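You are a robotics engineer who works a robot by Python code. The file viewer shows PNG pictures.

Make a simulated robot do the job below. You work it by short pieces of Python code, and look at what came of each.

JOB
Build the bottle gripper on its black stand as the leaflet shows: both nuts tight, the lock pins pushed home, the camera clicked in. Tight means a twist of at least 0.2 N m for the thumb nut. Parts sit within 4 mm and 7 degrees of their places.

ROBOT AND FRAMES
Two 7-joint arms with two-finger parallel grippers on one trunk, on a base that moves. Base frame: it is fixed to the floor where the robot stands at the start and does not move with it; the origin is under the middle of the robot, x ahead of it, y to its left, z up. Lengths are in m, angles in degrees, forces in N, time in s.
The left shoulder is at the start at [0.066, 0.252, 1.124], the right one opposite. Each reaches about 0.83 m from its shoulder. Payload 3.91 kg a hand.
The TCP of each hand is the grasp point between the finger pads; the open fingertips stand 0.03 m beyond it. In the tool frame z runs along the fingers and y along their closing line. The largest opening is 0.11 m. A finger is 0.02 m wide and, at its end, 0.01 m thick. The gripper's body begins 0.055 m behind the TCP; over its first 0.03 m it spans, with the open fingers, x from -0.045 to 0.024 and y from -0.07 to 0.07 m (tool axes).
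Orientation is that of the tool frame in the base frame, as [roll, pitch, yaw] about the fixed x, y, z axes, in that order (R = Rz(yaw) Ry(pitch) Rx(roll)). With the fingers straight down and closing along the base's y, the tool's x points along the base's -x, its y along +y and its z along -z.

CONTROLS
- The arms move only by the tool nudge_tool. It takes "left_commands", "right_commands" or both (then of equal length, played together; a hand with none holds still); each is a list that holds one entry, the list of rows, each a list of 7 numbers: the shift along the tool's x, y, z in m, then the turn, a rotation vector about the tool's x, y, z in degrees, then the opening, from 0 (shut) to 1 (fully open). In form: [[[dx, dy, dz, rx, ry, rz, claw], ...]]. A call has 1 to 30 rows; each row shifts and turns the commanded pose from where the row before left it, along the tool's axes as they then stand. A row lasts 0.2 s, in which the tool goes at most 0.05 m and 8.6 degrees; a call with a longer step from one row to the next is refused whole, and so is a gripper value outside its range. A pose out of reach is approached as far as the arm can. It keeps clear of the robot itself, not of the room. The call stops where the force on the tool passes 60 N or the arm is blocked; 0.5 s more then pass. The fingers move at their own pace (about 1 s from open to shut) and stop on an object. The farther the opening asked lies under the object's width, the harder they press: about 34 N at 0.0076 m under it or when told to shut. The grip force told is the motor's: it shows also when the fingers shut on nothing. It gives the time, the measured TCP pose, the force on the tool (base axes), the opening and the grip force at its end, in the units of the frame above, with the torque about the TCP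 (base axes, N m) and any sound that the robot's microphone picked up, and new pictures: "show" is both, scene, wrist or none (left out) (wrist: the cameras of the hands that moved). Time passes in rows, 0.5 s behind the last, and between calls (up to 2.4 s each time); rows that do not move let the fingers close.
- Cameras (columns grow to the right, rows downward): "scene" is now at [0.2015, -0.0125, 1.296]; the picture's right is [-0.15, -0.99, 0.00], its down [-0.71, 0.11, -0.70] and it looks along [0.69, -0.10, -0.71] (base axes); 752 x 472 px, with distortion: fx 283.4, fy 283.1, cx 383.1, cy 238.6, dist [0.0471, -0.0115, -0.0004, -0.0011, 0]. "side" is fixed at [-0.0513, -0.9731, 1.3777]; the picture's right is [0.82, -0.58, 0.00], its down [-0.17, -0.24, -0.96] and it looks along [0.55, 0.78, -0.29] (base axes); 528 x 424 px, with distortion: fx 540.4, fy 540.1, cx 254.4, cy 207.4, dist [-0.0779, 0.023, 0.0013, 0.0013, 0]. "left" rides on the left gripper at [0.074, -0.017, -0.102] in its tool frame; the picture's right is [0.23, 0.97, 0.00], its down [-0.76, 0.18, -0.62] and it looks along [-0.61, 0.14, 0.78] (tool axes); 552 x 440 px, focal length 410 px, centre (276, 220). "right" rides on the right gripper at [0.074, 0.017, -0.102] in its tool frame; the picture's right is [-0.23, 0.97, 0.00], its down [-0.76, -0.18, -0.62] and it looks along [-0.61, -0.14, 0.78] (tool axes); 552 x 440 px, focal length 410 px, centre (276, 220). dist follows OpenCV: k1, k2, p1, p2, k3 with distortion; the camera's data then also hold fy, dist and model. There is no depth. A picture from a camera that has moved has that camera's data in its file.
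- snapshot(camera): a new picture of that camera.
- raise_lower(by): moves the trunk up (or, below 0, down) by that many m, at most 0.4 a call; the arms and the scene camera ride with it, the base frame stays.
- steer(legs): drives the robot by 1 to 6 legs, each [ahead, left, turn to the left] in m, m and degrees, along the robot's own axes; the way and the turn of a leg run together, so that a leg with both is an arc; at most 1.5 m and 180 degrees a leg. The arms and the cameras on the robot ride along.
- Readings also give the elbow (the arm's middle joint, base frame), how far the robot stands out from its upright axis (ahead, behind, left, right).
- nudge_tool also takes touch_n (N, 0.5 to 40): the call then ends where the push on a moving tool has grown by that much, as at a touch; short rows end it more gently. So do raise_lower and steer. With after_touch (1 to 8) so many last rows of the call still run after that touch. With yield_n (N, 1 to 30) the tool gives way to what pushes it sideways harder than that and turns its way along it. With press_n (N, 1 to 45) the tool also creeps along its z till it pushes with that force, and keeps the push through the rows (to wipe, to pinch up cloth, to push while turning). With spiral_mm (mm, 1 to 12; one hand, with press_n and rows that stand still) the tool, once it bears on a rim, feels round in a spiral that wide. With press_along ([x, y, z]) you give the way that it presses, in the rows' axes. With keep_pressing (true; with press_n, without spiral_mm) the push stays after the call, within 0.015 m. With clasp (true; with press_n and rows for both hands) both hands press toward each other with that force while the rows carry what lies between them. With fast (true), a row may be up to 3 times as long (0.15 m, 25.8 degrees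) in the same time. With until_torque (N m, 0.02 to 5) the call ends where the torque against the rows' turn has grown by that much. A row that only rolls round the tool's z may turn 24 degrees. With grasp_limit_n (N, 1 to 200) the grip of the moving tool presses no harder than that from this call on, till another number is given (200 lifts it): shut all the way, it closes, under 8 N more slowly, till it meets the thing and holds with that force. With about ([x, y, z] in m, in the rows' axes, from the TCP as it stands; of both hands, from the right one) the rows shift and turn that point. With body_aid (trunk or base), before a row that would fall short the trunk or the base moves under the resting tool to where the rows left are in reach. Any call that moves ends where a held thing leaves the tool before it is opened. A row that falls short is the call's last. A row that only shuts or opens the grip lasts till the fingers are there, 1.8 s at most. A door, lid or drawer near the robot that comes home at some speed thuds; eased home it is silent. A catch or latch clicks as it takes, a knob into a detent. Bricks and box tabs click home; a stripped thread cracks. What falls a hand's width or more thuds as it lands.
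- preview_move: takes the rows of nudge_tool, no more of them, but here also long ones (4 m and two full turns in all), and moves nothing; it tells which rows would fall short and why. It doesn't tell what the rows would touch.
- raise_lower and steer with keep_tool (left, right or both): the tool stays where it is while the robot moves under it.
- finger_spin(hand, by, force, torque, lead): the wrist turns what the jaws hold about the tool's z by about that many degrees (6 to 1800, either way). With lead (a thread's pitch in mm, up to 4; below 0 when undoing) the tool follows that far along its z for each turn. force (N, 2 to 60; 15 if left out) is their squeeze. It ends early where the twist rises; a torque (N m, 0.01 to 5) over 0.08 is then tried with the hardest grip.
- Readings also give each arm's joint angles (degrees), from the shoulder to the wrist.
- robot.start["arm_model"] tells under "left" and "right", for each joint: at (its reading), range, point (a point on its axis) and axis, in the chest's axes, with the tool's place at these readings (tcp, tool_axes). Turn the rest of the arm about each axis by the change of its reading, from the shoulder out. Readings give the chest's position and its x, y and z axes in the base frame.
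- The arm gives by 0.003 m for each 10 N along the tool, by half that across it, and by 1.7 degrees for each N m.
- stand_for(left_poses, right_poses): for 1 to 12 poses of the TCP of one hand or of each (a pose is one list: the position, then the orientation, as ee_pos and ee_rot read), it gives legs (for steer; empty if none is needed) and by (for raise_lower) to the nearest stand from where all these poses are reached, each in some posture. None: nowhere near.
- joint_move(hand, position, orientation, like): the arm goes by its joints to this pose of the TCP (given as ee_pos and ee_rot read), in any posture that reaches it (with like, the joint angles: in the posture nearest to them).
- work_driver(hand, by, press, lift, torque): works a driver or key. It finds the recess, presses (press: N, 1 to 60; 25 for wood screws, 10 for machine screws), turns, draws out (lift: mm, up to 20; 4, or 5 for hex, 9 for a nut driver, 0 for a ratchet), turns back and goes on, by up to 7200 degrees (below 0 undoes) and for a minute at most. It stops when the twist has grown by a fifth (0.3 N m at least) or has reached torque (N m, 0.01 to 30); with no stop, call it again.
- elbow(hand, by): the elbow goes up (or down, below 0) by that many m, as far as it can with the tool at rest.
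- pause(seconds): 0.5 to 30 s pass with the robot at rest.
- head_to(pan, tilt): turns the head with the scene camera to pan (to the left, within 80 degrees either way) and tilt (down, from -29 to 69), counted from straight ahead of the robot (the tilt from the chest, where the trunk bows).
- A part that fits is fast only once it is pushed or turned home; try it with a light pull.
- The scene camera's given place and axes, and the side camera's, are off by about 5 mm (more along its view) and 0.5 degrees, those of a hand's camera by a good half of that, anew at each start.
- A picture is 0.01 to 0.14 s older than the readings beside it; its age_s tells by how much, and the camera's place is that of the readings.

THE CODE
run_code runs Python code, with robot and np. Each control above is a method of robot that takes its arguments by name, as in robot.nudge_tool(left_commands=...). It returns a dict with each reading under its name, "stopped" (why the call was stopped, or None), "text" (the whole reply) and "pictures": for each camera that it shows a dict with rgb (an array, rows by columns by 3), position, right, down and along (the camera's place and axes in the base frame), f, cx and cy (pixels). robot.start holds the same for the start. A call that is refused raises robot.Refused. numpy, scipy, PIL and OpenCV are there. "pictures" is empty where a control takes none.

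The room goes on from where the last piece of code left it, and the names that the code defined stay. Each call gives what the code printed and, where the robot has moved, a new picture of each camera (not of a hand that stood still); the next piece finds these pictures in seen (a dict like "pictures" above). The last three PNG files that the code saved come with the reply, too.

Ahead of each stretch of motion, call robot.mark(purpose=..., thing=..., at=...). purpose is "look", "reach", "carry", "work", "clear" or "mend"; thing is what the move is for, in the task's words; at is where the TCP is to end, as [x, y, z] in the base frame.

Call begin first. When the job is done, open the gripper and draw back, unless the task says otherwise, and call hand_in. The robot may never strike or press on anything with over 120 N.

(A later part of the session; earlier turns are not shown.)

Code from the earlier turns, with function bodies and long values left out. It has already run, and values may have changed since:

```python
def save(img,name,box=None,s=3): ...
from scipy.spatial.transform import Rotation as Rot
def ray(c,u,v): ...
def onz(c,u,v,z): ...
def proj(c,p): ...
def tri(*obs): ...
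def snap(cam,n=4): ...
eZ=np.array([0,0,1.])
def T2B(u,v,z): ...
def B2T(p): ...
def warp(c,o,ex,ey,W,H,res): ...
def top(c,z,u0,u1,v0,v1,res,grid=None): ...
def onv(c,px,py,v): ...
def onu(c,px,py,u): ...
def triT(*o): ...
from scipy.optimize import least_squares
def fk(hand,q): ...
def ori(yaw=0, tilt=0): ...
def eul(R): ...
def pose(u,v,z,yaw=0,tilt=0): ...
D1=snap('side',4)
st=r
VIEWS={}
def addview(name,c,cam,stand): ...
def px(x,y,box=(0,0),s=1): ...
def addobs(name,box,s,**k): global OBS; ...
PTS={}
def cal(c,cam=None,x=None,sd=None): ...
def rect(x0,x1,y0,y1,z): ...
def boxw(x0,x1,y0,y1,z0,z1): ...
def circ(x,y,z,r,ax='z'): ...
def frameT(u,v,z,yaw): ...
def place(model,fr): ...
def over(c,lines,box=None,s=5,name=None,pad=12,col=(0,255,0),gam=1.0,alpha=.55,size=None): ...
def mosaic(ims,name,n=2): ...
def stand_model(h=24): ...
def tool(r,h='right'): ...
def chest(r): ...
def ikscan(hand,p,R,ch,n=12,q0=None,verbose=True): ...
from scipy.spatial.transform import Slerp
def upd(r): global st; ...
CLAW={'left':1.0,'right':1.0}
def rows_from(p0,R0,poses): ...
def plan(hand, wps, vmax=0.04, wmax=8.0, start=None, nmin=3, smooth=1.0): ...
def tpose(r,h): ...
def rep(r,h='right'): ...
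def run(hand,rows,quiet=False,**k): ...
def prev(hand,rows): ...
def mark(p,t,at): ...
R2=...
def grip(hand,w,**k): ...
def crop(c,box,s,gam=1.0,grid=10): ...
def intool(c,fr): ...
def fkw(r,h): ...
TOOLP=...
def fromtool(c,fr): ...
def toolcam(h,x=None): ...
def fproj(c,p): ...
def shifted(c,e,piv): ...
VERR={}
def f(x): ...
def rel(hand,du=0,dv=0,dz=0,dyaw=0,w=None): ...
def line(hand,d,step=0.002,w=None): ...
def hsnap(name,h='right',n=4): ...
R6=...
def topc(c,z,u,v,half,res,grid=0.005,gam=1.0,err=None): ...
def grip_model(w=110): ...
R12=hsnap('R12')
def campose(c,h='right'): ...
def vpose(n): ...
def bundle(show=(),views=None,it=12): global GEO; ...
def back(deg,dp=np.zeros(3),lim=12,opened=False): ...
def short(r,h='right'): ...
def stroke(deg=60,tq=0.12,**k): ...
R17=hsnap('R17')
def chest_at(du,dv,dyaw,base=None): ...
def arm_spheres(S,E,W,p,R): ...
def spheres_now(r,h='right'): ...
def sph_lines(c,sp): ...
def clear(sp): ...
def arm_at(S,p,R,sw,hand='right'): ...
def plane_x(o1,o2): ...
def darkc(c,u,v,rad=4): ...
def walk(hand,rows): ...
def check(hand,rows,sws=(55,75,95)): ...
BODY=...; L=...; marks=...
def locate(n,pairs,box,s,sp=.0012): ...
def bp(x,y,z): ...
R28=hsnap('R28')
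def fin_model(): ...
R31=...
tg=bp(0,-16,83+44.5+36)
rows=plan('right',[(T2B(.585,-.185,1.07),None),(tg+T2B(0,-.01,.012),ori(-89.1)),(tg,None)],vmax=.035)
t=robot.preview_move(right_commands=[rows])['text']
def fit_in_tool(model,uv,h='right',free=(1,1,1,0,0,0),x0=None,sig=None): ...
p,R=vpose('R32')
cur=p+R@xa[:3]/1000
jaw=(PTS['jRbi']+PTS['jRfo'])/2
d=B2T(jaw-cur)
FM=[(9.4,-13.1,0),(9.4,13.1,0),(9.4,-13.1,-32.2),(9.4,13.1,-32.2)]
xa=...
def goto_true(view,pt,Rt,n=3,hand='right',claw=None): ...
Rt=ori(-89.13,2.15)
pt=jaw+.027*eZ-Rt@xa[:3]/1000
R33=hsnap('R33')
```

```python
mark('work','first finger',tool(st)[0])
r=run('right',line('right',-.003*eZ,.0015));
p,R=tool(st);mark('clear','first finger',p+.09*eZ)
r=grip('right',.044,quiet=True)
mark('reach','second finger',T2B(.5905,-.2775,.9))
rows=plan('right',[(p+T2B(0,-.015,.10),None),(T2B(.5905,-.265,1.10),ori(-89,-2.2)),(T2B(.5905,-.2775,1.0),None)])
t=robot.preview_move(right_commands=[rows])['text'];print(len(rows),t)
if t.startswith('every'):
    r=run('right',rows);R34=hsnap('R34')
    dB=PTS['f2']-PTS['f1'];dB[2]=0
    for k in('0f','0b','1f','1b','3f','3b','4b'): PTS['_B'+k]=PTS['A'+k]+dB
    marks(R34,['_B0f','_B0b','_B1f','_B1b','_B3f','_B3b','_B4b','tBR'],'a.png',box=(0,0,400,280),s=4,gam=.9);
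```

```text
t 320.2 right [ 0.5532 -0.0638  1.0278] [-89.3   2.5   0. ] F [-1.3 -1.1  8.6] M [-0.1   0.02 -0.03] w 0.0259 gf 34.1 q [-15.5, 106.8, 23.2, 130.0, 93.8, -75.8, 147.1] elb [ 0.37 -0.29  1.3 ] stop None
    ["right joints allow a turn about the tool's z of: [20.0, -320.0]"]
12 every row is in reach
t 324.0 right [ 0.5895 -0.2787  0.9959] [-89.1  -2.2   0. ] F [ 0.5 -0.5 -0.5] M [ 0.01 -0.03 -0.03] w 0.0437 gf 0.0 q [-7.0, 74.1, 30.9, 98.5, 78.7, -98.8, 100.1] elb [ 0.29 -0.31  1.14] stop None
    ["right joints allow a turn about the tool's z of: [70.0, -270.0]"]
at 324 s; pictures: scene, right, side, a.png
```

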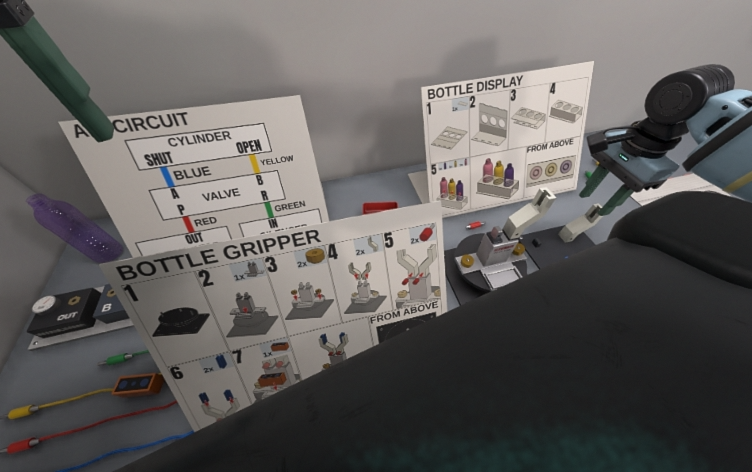

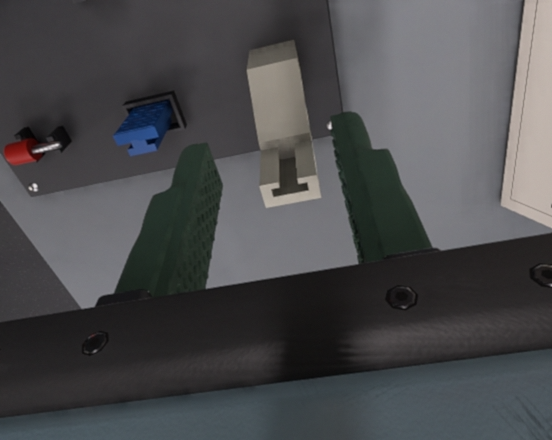

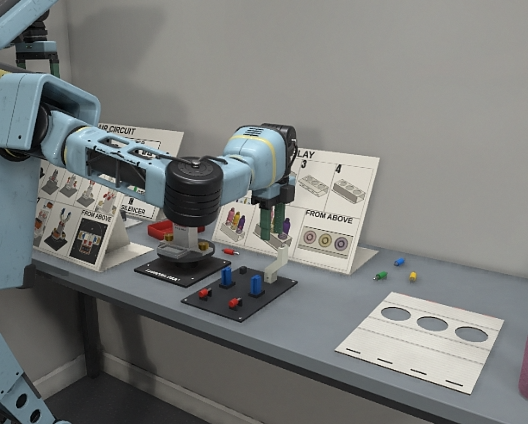

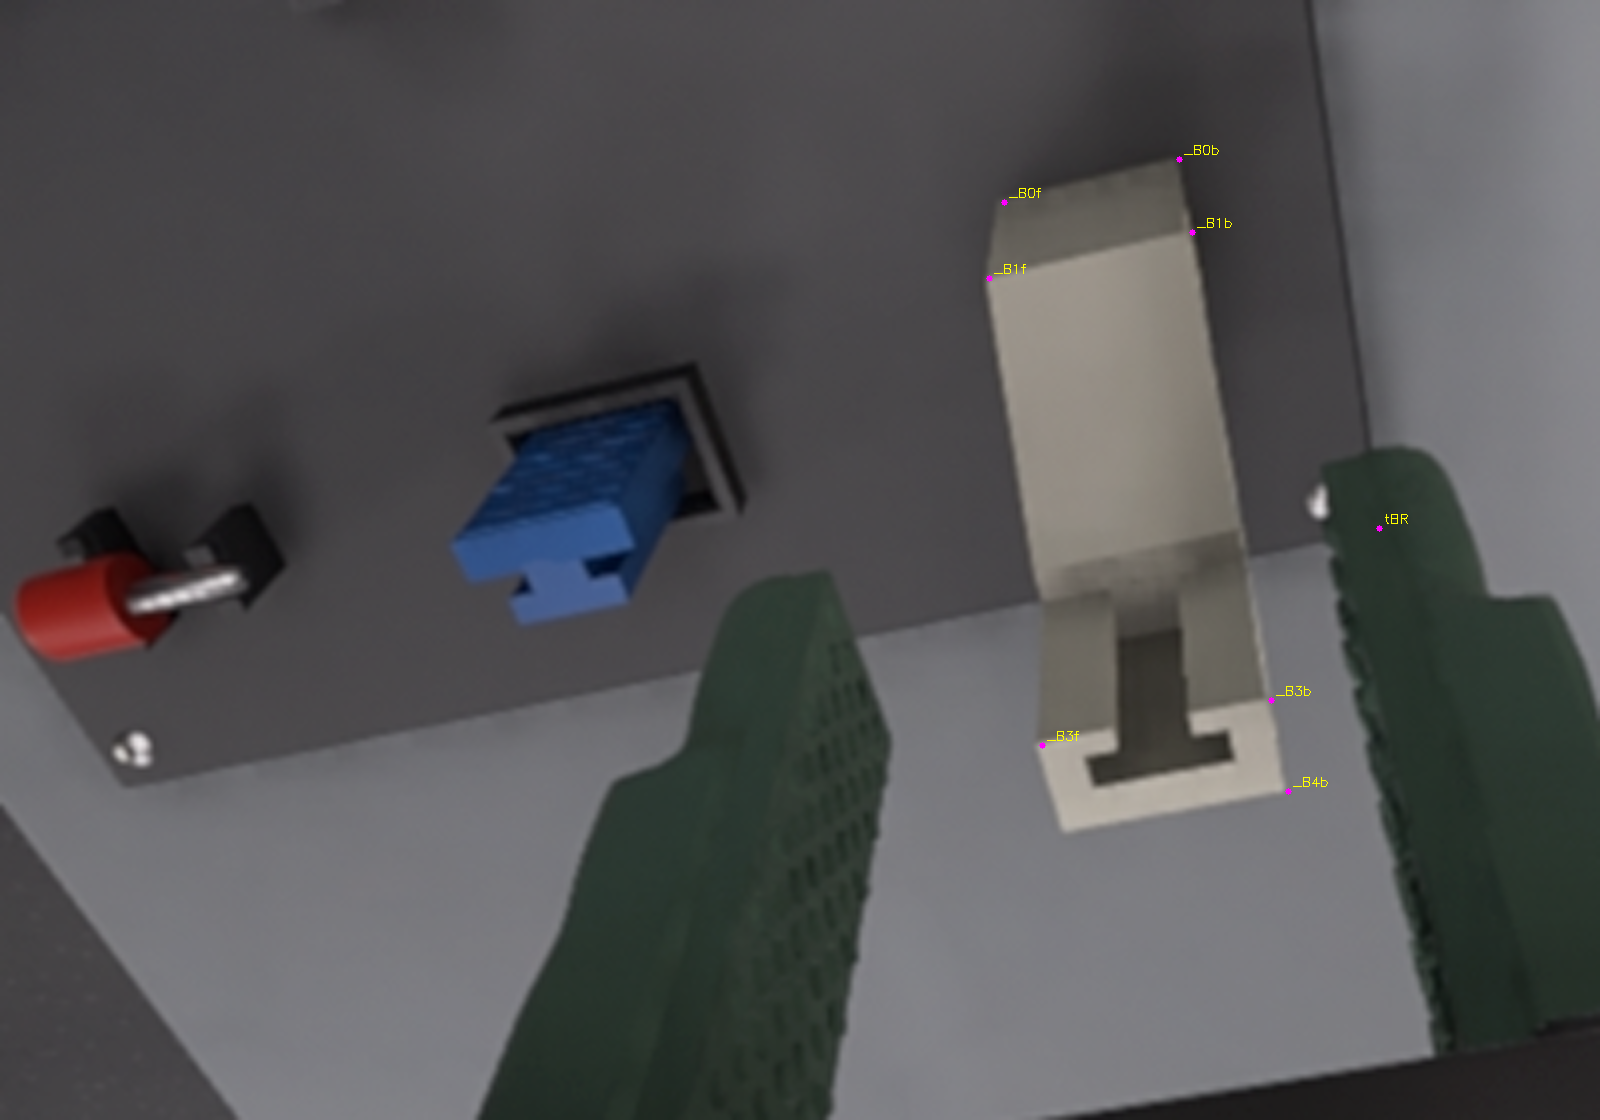

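```python
locate('R34',[(PTS['_B0f'],(1001,203)),(PTS['_B0b'],(1177,158)),(PTS['_B1f'],(986,278)),(PTS['_B1b'],(1189,231)),(PTS['_B3f'],(1038,744)),(PTS['_B3b'],(1269,698)),(PTS['_B4b'],(1287,791))],(0,0),4)
Rt=ori(-89,-2.2);pt=(PTS['_B0f']+PTS['_B0b'])/2-Rt@[.0094,0,.045]
r=run('right',goto_true('R34',pt,Rt,n=6,claw=.04))
r=grip('right',0);R35=hsnap('R35')
if 0.022<r['right_grip_width']<0.028:
    tg=bp(0,16,83+45+36);mark('carry','second finger',bp(0,16,83+45))
    r=run('right',line('right',.026*eZ,.005),touch_n=10)
    if not r['stopped']:
        rows=plan('right',[(T2B(.59,-.275,1.03),ori(-75)),(T2B(.585,-.21,1.15),ori(0)),(tg+T2B(.005,-.04,.09),ori(85)),(tg+T2B(0,0,.075),ori(90.87)),(tg,None)],vmax=.035)
        t=robot.preview_move(right_commands=[rows[:30]])['text'];print(len(rows),t,check('right',rows))
        print(np.array([np.r_[B2T(p),B2T(p+R@[-.038,0,-.046])] for p,R in walk('right',rows)]).round(3))
```

```text
R34 true [ 0.5898 -0.2789  0.9958] [-89.12  -2.21   0.02] err [ 0.3 -0.2 -0.1] res [0.3 0.1 0.2 0.1 0.3 0.3 0.3]
t 325.6 right [ 0.5904 -0.2766  0.9018] [-89.1  -2.2   0. ] F [-0.2 -0.  -0.5] M [0.05 0.05 0.  ] w 0.0397 gf 0.0 q [-5.1, 72.7, 15.3, 94.4, 75.5, -84.5, 99.1] elb [ 0.28 -0.31  1.13] stop None
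    ["right joints allow a turn about the tool's z of: [90.0, -270.0]"]
t 326.2 right [ 0.5904 -0.2766  0.9019] [-89.1  -2.2   0.1] F [ 0.1 -0.4  1.8] M [ 0.03  0.03 -0.01] w 0.0254 gf 34.4 q [-5.1, 72.7, 15.3, 94.4, 75.5, -84.5, 99.1] elb [ 0.28 -0.31  1.13] stop None
    ['left_mean force: [0.36, 0.16, -0.07]', 'right_mean force: [-0.01, 0.13, 0.17]', "right joints allow a turn about the tool's z of: [90.0, -270.0]"]
t 327.8 right [ 0.5901 -0.2756  0.9283] [-89.1  -2.2   0.1] F [-0.6 -0.5 -0.2] M [ 0.01  0.01 -0.01] w 0.0254 gf 34.4 q [-7.2, 73.1, 20.9, 96.2, 76.4, -88.3, 99.5] elb [ 0.28 -0.31  1.13] stop None
    ["right joints allow a turn about the tool's z of: [80.0, -270.0]"]
29 every row is in reach {'grip': 0.081, 'disp': 0.121, 'air': 0.37, 'wall': 0.305}
[[ 0.59  -0.276  0.94   0.592 -0.315  0.984]
 [ 0.59  -0.275  0.962  0.594 -0.314  1.007]
 [ 0.59  -0.275  0.996  0.597 -0.313  1.042]
 [ 0.59  -0.273  1.024  0.6   -0.31   1.07 ]
 [ 0.589 -0.268  1.043  0.604 -0.303  1.089]
 [ 0.589 -0.261  1.055  0.608 -0.294  1.101]
 [ 0.588 -0.255  1.068  0.612 -0.284  1.114]
 [ 0.588 -0.248  1.08   0.615 -0.274  1.126]
 [ 0.587 -0.241  1.092  0.618 -0.263  1.138]
 [ 0.587 -0.234  1.105  0.62  -0.252  1.151]
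 [ 0.586 -0.228  1.117  0.622 -0.241  1.163]
 [ 0.586 -0.221  1.13   0.623 -0.229  1.176]
 [ 0.585 -0.214  1.142  0.623 -0.217  1.188]
 [ 0.584 -0.205  1.149  0.622 -0.203  1.195]
 [ 0.581 -0.193  1.15   0.619 -0.186  1.196]
 [ 0.579 -0.18   1.151  0.615 -0.168  1.197]
 [ 0.576 -0.168  1.151  0.61  -0.151  1.197]
 [ 0.574 -0.155  1.151  0.605 -0.134  1.197]
 [ 0.571 -0.143  1.151  0.6   -0.118  1.197]
 [ 0.569 -0.131  1.152  0.593 -0.102  1.198]
 [ 0.566 -0.118  1.152  0.587 -0.086  1.198]
 [ 0.564 -0.106  1.152  0.58  -0.071  1.198]
 [ 0.561 -0.093  1.153  0.572 -0.057  1.199]
 [ 0.559 -0.079  1.152  0.565 -0.042  1.198]
 [ 0.555 -0.058  1.146  0.558 -0.02   1.192]
 [ 0.553 -0.04   1.127  0.553 -0.002  1.173]
 [ 0.552 -0.034  1.097  0.552  0.004  1.143]
 [ 0.552 -0.034  1.074  0.552  0.004  1.12 ]
 [ 0.552 -0.034  1.063  0.552  0.004  1.109]]
at 328 s; pictures: scene, right, side
```

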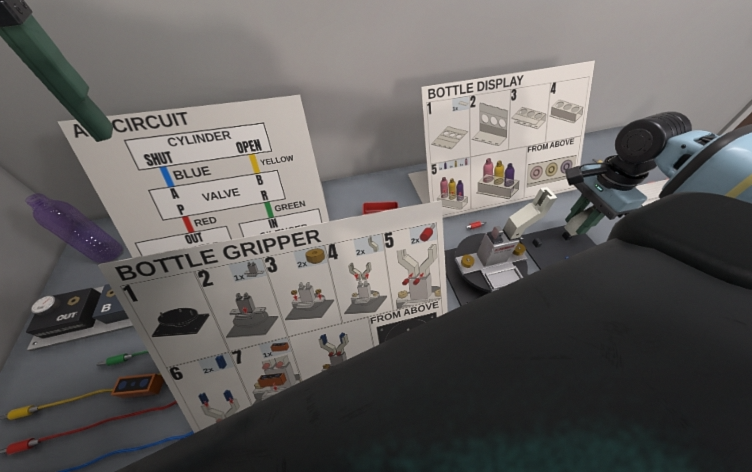

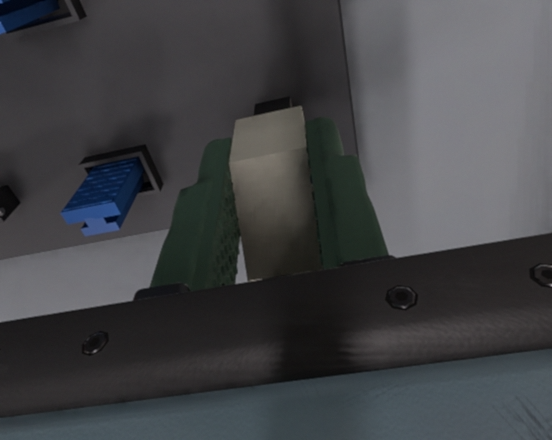

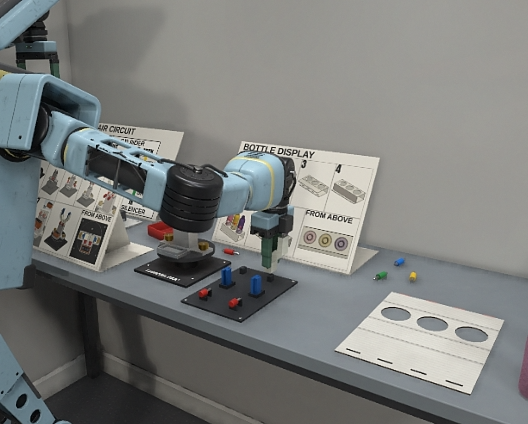

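```python
r=run('right',rows);R36=hsnap('R36')
marks(R36,['jLfi','jLbi0','tLfi','tLbi','sBL','sFL','scBL','key','piFL'],'a.png',box=(100,0,450,200),s=4.6,extra=L,gam=.7);
```

```text
t 334.0 right [ 0.5505 -0.0361  1.0628] [91.   0.3  0.1] F [ 0.1  0.1 -0.2] M [-0.02  0.02  0.02] w 0.0254 gf 34.1 q [-19.5, 107.6, 34.9, 130.6, 100.1, -79.3, -30.8] elb [ 0.38 -0.29  1.3 ] stop None
    ["right joints allow a turn about the tool's z of: [220.0, -140.0]"]
Traceback (most recent call last):
  File "code79", line 3, in <module>
    marks(R36,['jLfi','jLbi0','tLfi','tLbi','sBL','sFL','scBL','key','piFL'],'a.png',box=(100,0,450,200),s=4.6,extra=L,gam=.7);
    ~~~~~^^^^^^^^^^^^^^^^^^^^^^^^^^^^^^^^^^^^^^^^^^^^^^^^^^^^^^^^^^^^^^^^^^^^^^^^^^^^^^^^^^^^^^^^^^^^^^^^^^^^^^^^^^^^^^^^^^^^^
  File "code56", line 22, in marks
    q=((proj(cc,PTS[n])[0]-box[:2]+.5)*s-.5).round()
                ~~~^^^
KeyError: 'piFL'
at 334 s; pictures: scene, right, side
```

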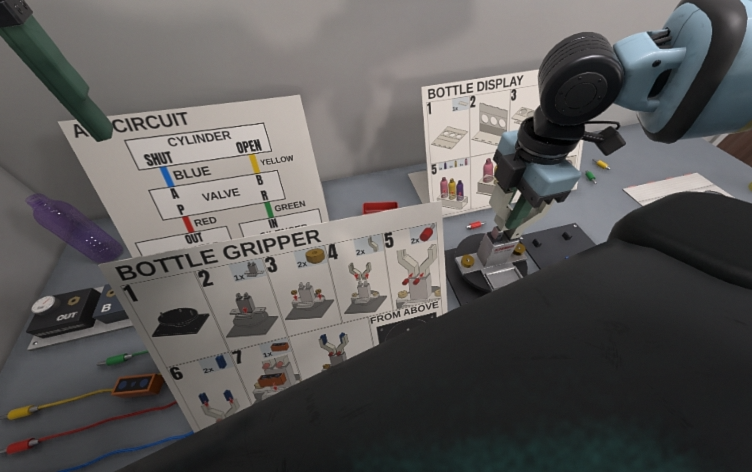

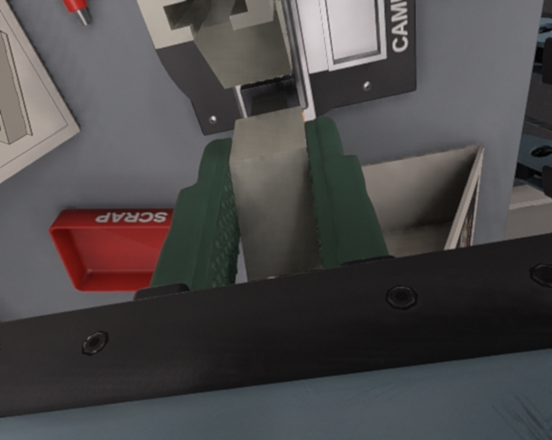

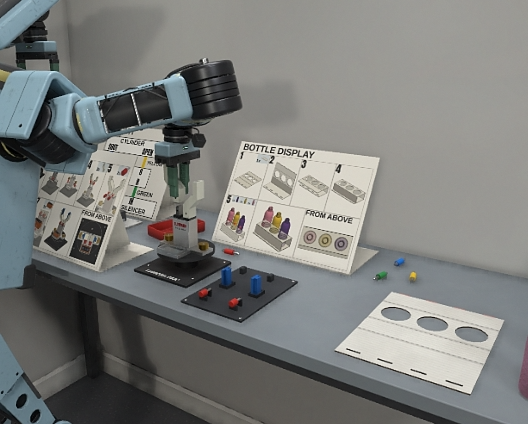

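```python
_marks=marks
def marks(c,names,*a,**k): return _marks(c,[n for n in names if n in PTS],*a,**k)
marks(R36,['jLfi','jLbi0','sBL','sFL','scBL','gFoot','gBR','dBL'],'a.png',box=(140,0,440,180),s=5.4,extra=L,gam=.7);
```

```text
at 334 s; pictures: a.png
```

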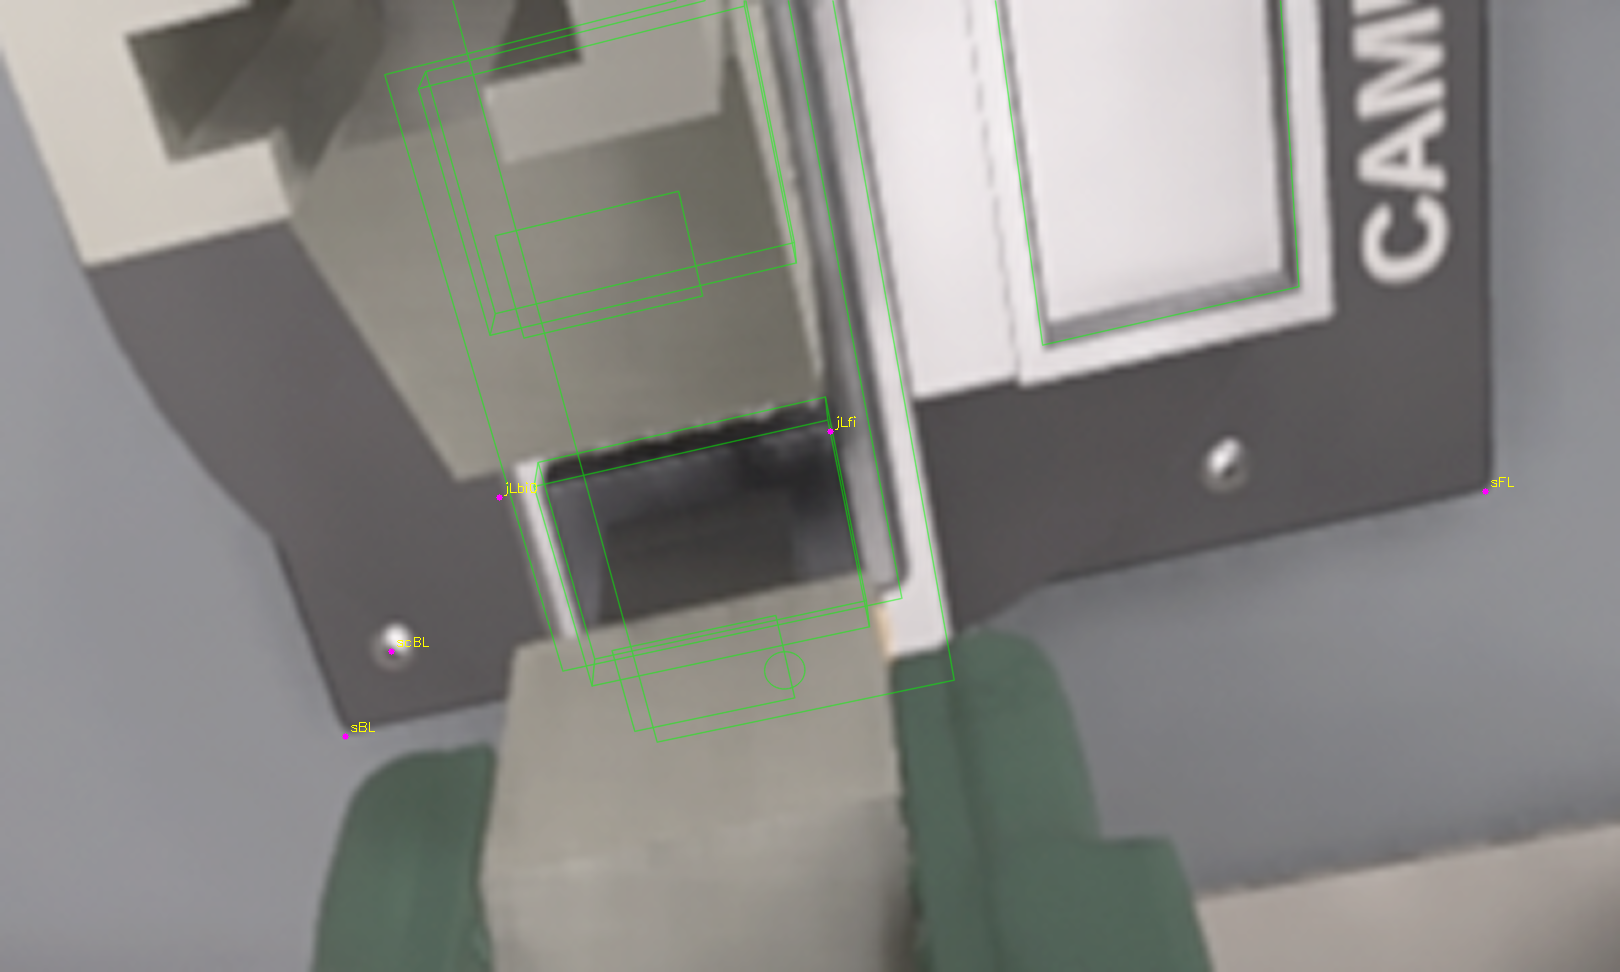

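```python
b=(140,0)
addobs('R36',b,5.4,sBL=(347,733),sFL=(1488,490),scBL=(394,648),piBL=(1046,346),piFL=(1297,287),scFL=(1226,467),jLfi=(833,426),RA3b=(86,268),RA3f=(721,112),RA6b=(292,215),RA6f=(503,163),RA1b=(458,482))
bundle(('jLfi','piBL','piFL'),views=('R36',))
xb=fit_in_tool(FM,[px(*q,b,5.4) for q in[(514,648),(869,571),(479,881),(901,795)]],x0=[0,0,45,0,0,0],sig=[2,.5,.8,.2,.3,.2])
jawL=jaw+BODY[1]@[0,.0322,0];print(B2T(jawL))
Rt=ori(90.87,xb[4]);pt=jawL+.027*eZ-Rt@xb[:3]/1000
r=run('right',goto_true('R36',pt,Rt))
r=run('right',line('right',-.034*eZ,.0015),touch_n=6)
print('bottom over jaw',(tool(st)[0]+Rt@xb[:3]/1000-jawL)[2])
R37=hsnap('R37');marks(R37,['jLfi','sBL','sFL','scBL'],'a.png',box=(100,0,450,200),s=4,extra=L,gam=.7);
D6=snap('side',4);D6['cam']='side';save(D6,'b.png',(140,150,240,270),8)
```

```text
right [ 0.5  1.5 -2.2] [-0.18  0.35 -0.09]
jLfi [ 0.5396 -0.043   0.9825]
piBL [ 0.516  -0.0205  0.9108]
piFL [ 0.4879 -0.0213  0.9126]
R36 rms 0.29 [0.3 0.3 0.1] [ 0.   -0.02 -0.03] {} [ 0.5508 -0.0358  1.0629]
in tool [-0.06 -0.1  45.03  0.14  0.25  0.02] +- [0.25 0.11 0.5  0.15 0.21 0.17] res [ 0.2  0.2  0.3  0.  -0.2 -0.1 -0.2 -0.1]
[ 0.5524 -0.0338  0.9823]
t 334.8 right [ 0.5534 -0.0334  1.0544] [91.   0.3  0. ] F [-1.1  0.6  0.2] M [0.02 0.   0.  ] w 0.0254 gf 34.0 q [-21.6, 107.8, 35.7, 130.4, 98.8, -78.3, -30.4] elb [ 0.38 -0.28  1.3 ] stop None
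    ["right joints allow a turn about the tool's z of: [200.0, -140.0]"]
t 339.1 right [ 0.5522 -0.0338  1.029 ] [90.9  0.3  0.3] F [-3.  -0.2  0.1] M [ 0.01  0.08 -0.02] w 0.0254 gf 33.8 q [-24.7, 108.3, 33.7, 130.5, 95.6, -74.5, -29.6] elb [ 0.39 -0.28  1.3 ] stop stopped in row 19 (right hand): the force on the tool changed by as much as was asked; the commanded pose now lies on the row's line, as far along as the tool got
    ["right joints allow a turn about the tool's z of: [200.0, -140.0]", "stopped in row 19 (right hand): the force on the tool changed by as much as was asked; the commanded pose now lies on the row's line, as far along as the tool got"]
bottom over jaw 0.001706600735197572
at 339 s; pictures: scene, right, side, a.png, b.png
```

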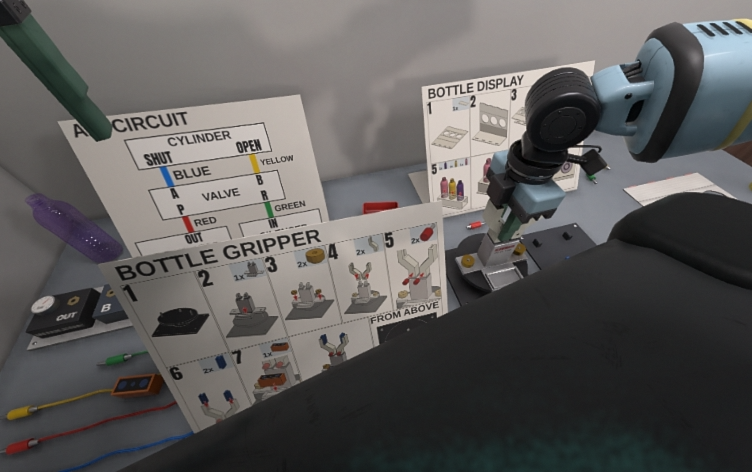

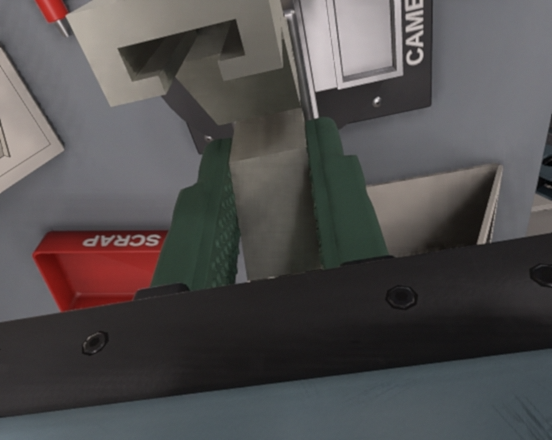

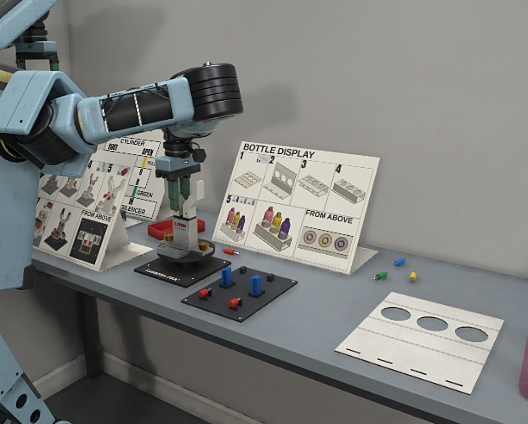

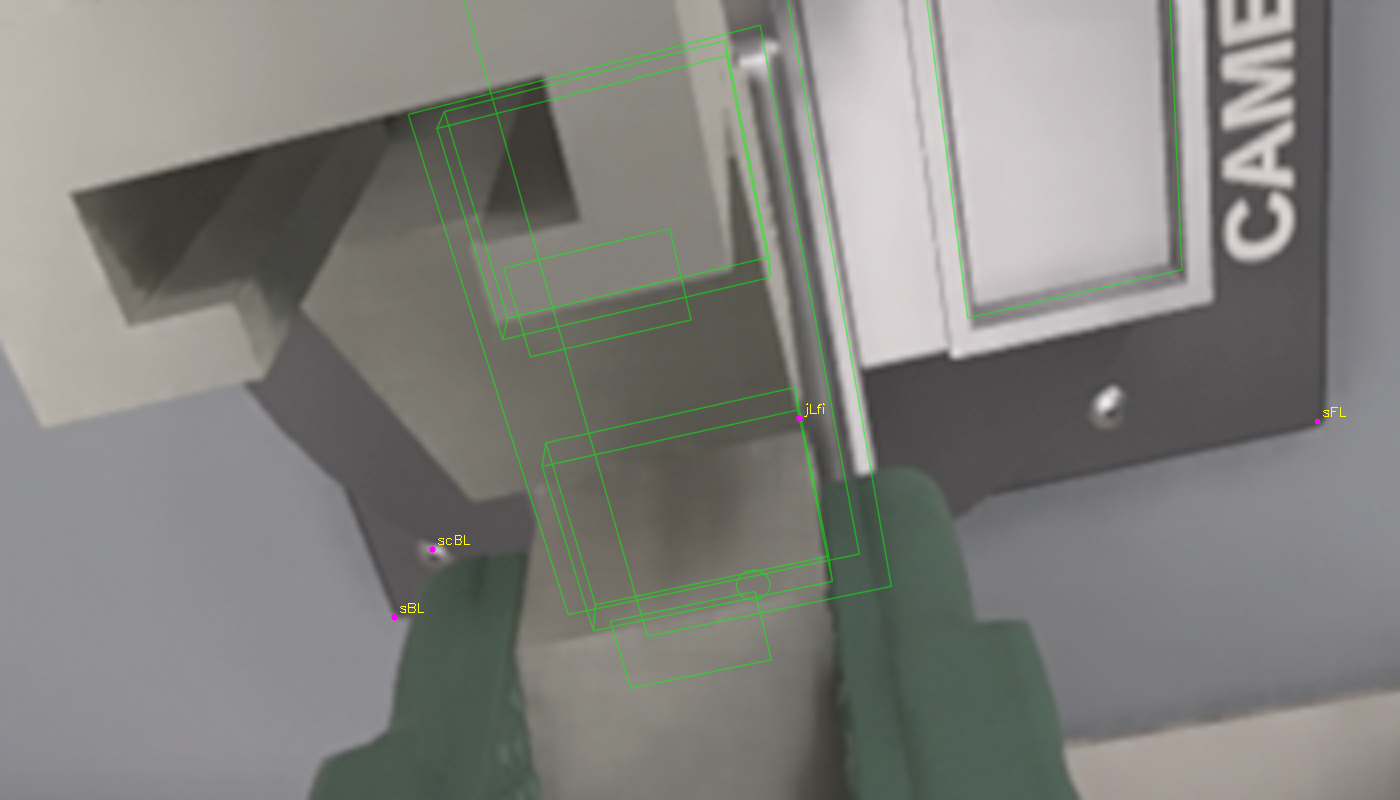

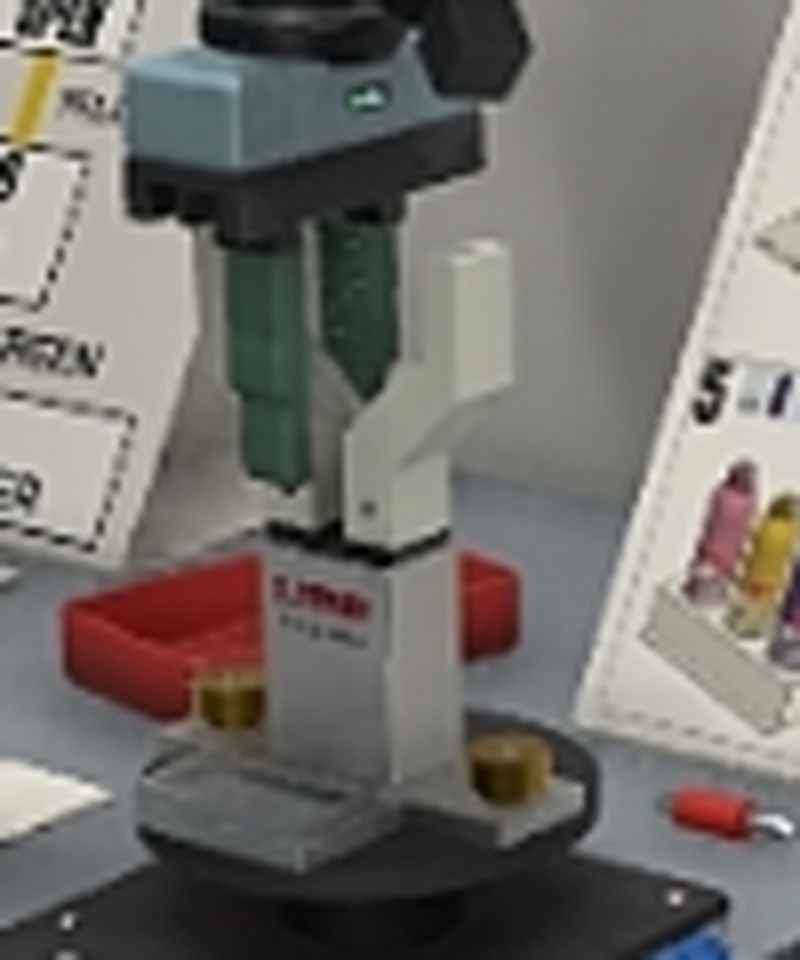

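```python
mark('work','second finger',tool(st)[0])
r=run('right',line('right',T2B(-.0004,0,-.003),.0016))
p,R=tool(st);mark('clear','second finger',p+.09*eZ)
r=grip('right',.044)
def pin_model(hl=18,hr=7,sl=22,sr=2):
    m=[circ(0,0,0,hr,'x'),circ(-hl,0,0,hr,'x'),circ(sl,0,0,sr,'x'),circ(0,0,0,sr,'x'),np.array([[-hl,0,0],[sl,0,0]])]
    return m
def ev(n):
    c=dict(VIEWS[n])
    if n in VERR and n in TOOLP: c=fromtool(c,vpose(n))
    return c
P1=frameT(.4325,-.2125,.8745,1);P2=frameT(.434,-.2925,.8745,1)
mosaic([over(c,place(pin_model(),f),size=420,gam=.7,pad=16) for c,f in ((ev('R28'),P1),(ev('R17'),P1),(ev('R0'),P1),(D1,P1),(ev('R34'),P2),(ev('R2'),P2),(ev('R0'),P2),(D1,P2))],'a.png',4)
```

```text
t 339.7 right [ 0.5522 -0.0338  1.0289] [91.1  0.3  0.2] F [-3.3 -1.2  8.6] M [0.07 0.13 0.03] w 0.0254 gf 34.6 q [-24.8, 108.4, 33.7, 130.4, 95.5, -74.4, -29.7] elb [ 0.39 -0.28  1.3 ] stop None
    ["right joints allow a turn about the tool's z of: [200.0, -140.0]"]
t 341.1 right [ 0.5521 -0.0339  1.029 ] [91.1  0.3  0.1] F [0.1 0.6 0.3] M [0.01 0.03 0.01] w 0.0438 gf 0.1 q [-24.6, 108.3, 33.6, 130.7, 95.4, -74.5, -29.5] elb [ 0.39 -0.28  1.3 ] stop None
    ['left_mean force: [-0.18, -0.34, 0.47]', 'right_mean force: [-0.27, -0.45, -0.07]', "right joints allow a turn about the tool's z of: [200.0, -140.0]"]
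at 341 s; pictures: scene, right, side, a.png
```

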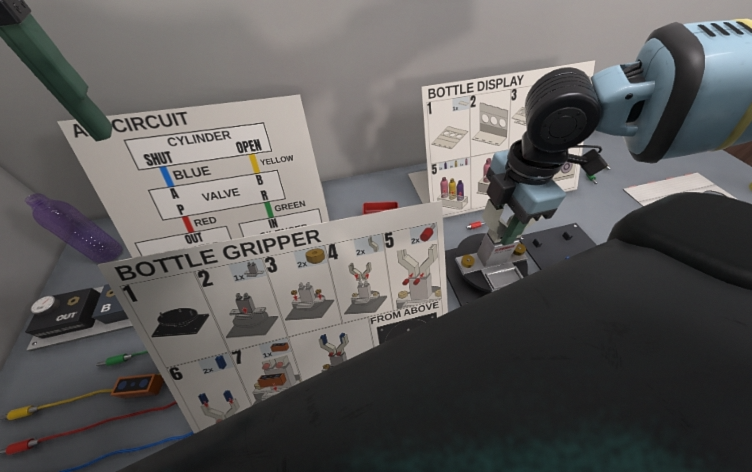

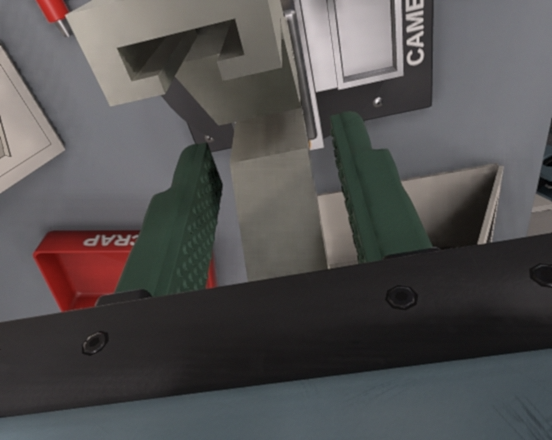

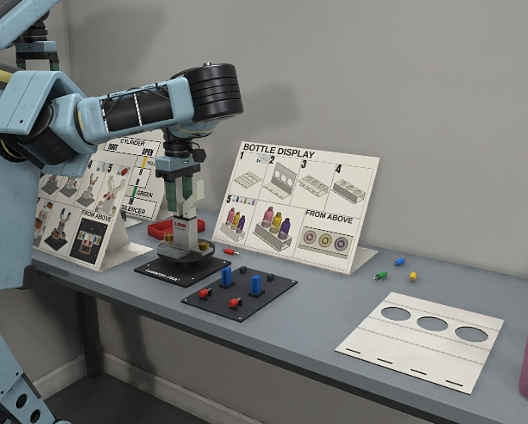

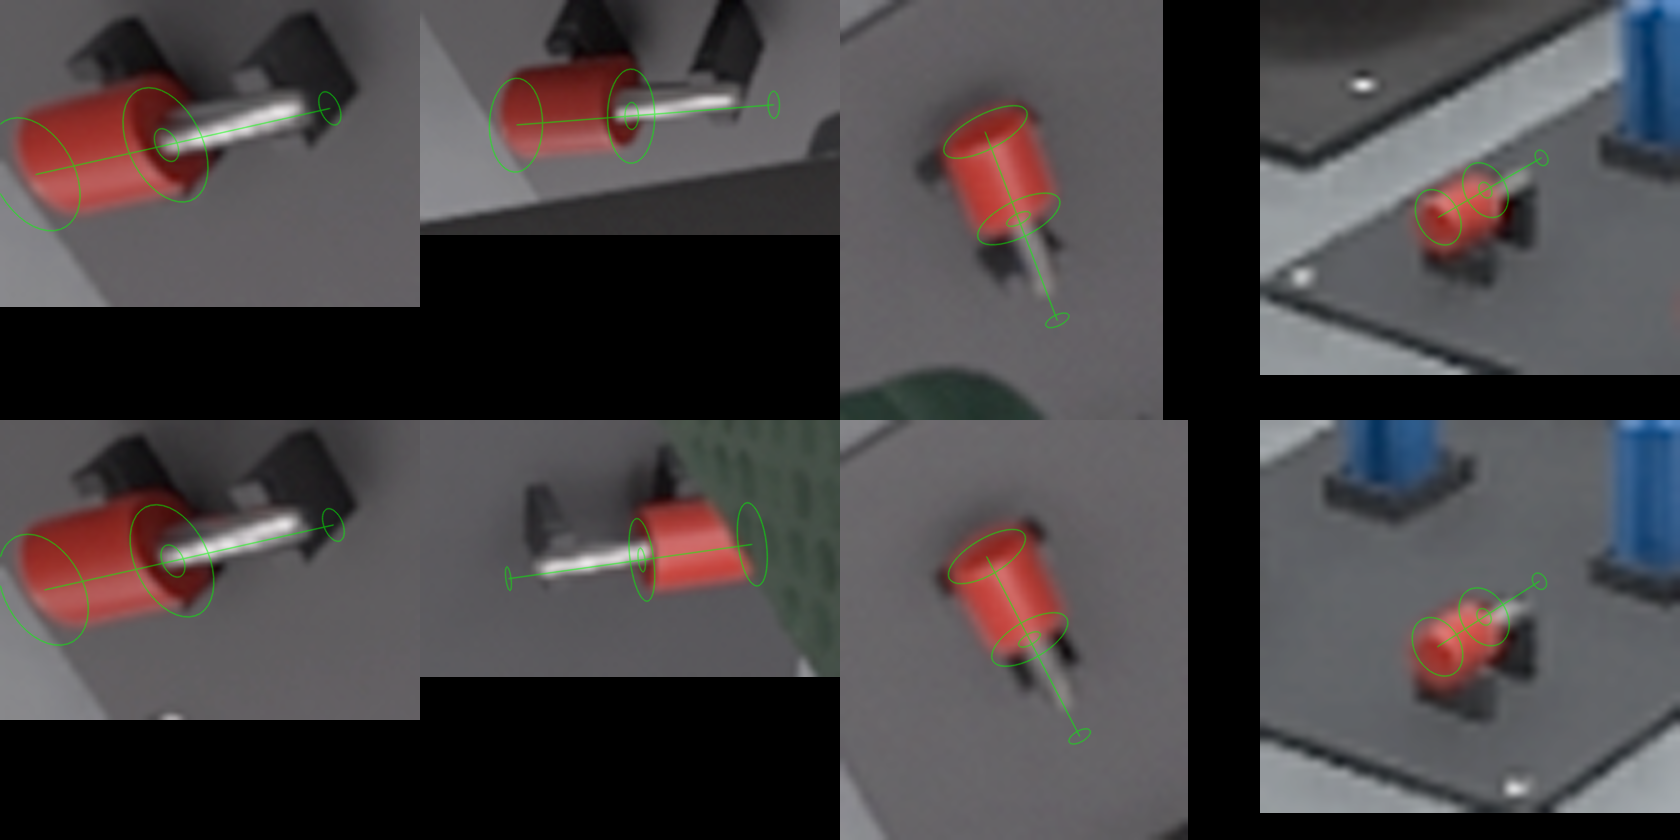

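```python
p,R=tool(st)
rows=plan('right',[(p+.095*eZ,None),(T2B(.565,-.055,1.13),ori(30),.03)])
t=robot.preview_move(right_commands=[rows])['text'];print(len(rows),t,check('right',rows))
RP=ori(1,20);tip1=T2B(.4315-.0105,-.2125,.872-.003)
if t.startswith('every'):
    r=run('right',rows)
    mark('reach','first lock pin',tip1-RP[:,2]*.03)
    d=Rot.from_euler('z',-5.2,degrees=True).apply([-.105,-.08,0])
    r=upd(robot.steer(legs=[[float(d[0]),float(d[1]),-10.4]]));rep(r);b=r['robot x, y, heading'];print(B2T([b[0],b[1],0]),b[2]-19.9)
    r=upd(robot.joint_move(hand='right',position=(tip1-RP[:,2]*.03+.075*eZ).tolist(),orientation=eul(RP).tolist(),like=[60,62,-60,125,60,-80,60]));rep(r)
    R38=hsnap('R38');S12=snap('scene',4);addview('S12',S12,'scene',1)
    P1=frameT(.4315,-.212,.872,1)
    over(R38,place(pin_model(16.5,7.2,19.5),P1),size=900,gam=.7,pad=40,name='a.png');
```

```text
13 every row is in reach {'grip': 0.078, 'disp': 0.204, 'air': 0.363, 'wall': 0.341}
t 344.2 right [ 0.5662 -0.055   1.1256] [30.  -0.2 -0.3] F [-0.2 -0.3 -0.2] M [ 0.02  0.02 -0.02] w 0.0308 gf 0.0 q [-9.0, 108.7, 34.4, 124.6, 108.3, -87.3, 24.0] elb [ 0.36 -0.28  1.32] stop None
    ["right joints allow a turn about the tool's z of: [170.0, -190.0]"]
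t 345.9 right [ 0.3993 -0.2037  1.1265] [19.6 -0.2 -0.3] F [-0.9  1.   0.4] M [ 0.02 -0.02 -0.03] w 0.0308 gf 0.1 q [-9.0, 108.7, 34.4, 124.6, 108.3, -87.3, 24.0] elb [ 0.16 -0.39  1.32] stop None
[0.0471 0.1714 0.    ] 0.0
t 348.9 right [ 0.4106 -0.2134  0.9717] [ 1.2 20.2 -0.1] F [-0.3  0.4  0.3] M [ 0.01 -0.   -0.02] w 0.0308 gf 0.1 q [38.0, 88.2, -36.2, 135.3, 62.9, -67.6, 50.2] elb [ 0.12 -0.41  1.2 ] stop None
at 349 s; pictures: scene, right, left, side, a.png
```

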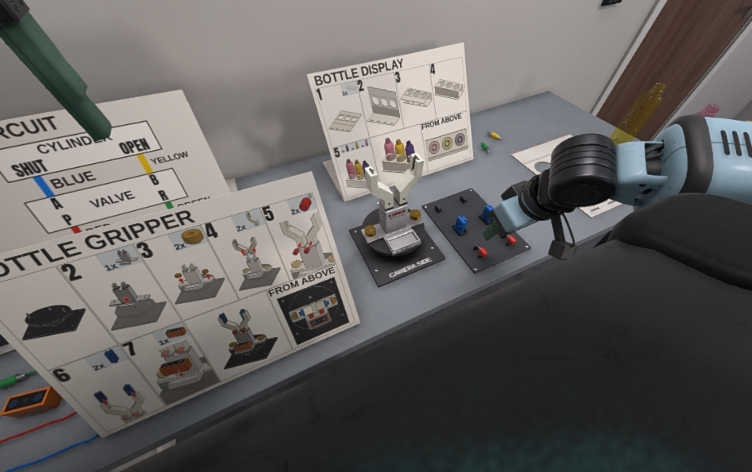

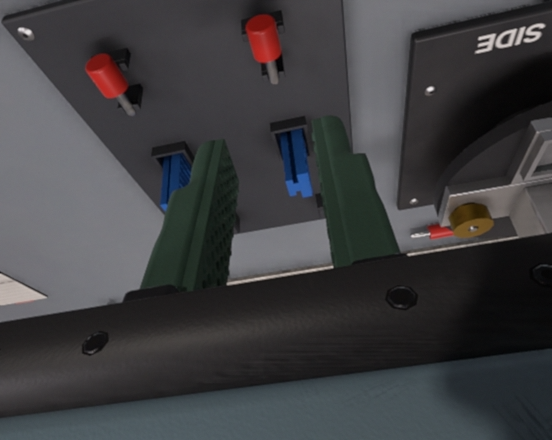

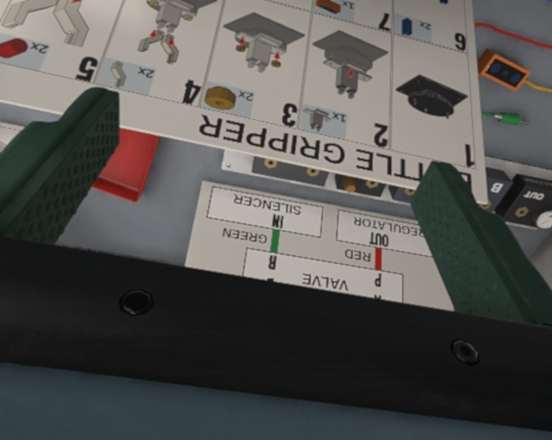

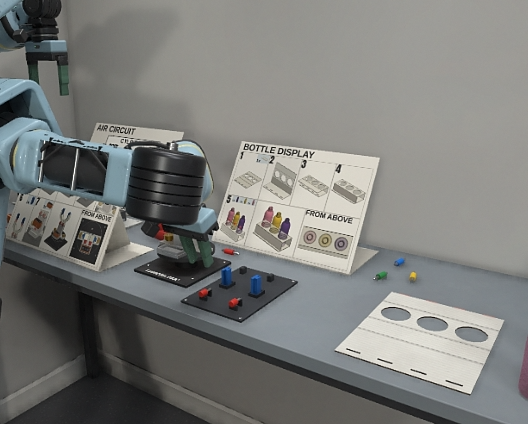

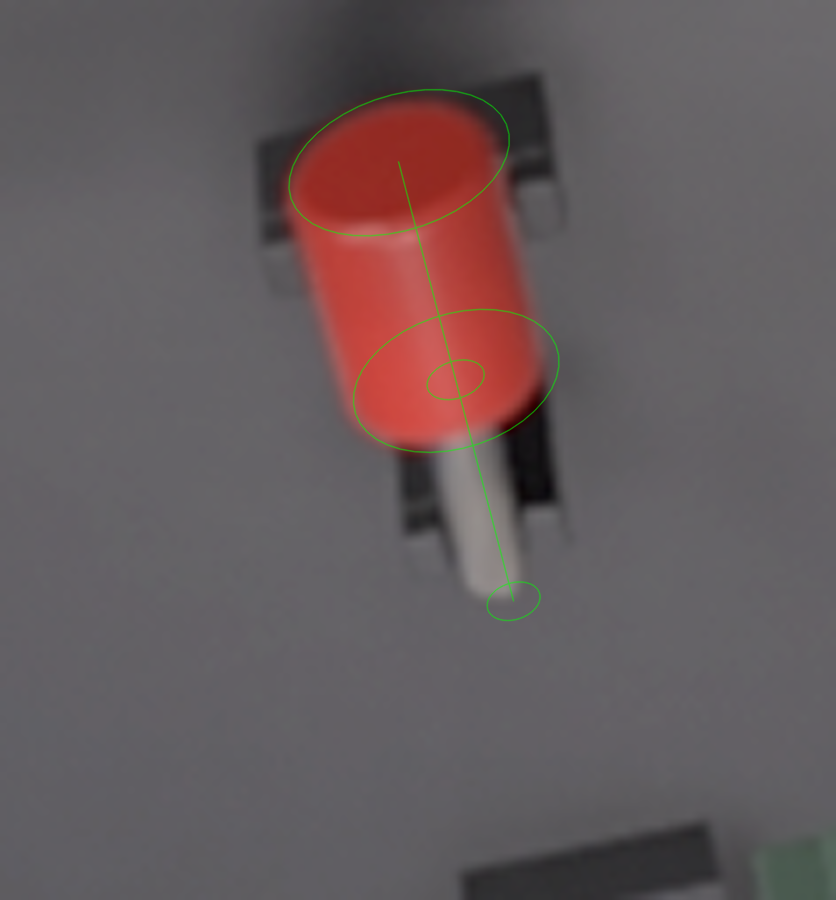

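```python
L4=hsnap('L4','left')
addobs('R38',(0,0),1,sFR=(412.5,40),scFR=(430.3,90.2),scBR=(413.8,201.3),sBR=(398.5,208.5),scT3=(26.3,33.5))
addobs('R34',(0,0),4,scT3=(133,749),tFR=(126,787));addobs('R32',(100,0),4.6,scT4=(178,893))
addobs('R28',(0,0),1,scT3=(87.5,256.5));addobs('R17',(0,0),1,scT=(393,203.8),scT4=(37.5,234.5))
mosaic([crop(R38,(225,0,305,90),5,.6),crop(R28,(0,100,80,190),5,.6),crop(R17,(55,235,135,325),5,.6),crop(R12,(0,160,80,250),5,.6),crop(R38,(75,35,155,125),5,.6),crop(R34,(0,105,80,195),5,.6),crop(R2,(395,140,475,230),5,.6),crop(R6,(472,180,552,270),5,.6)],'a.png',4)
mosaic([crop(R17,(0,180,420,280),4,.7),crop(R38,(0,0,440,220),3.8,.7)],'b.png',1)
```

```text
at 349 s; pictures: a.png, b.png
```

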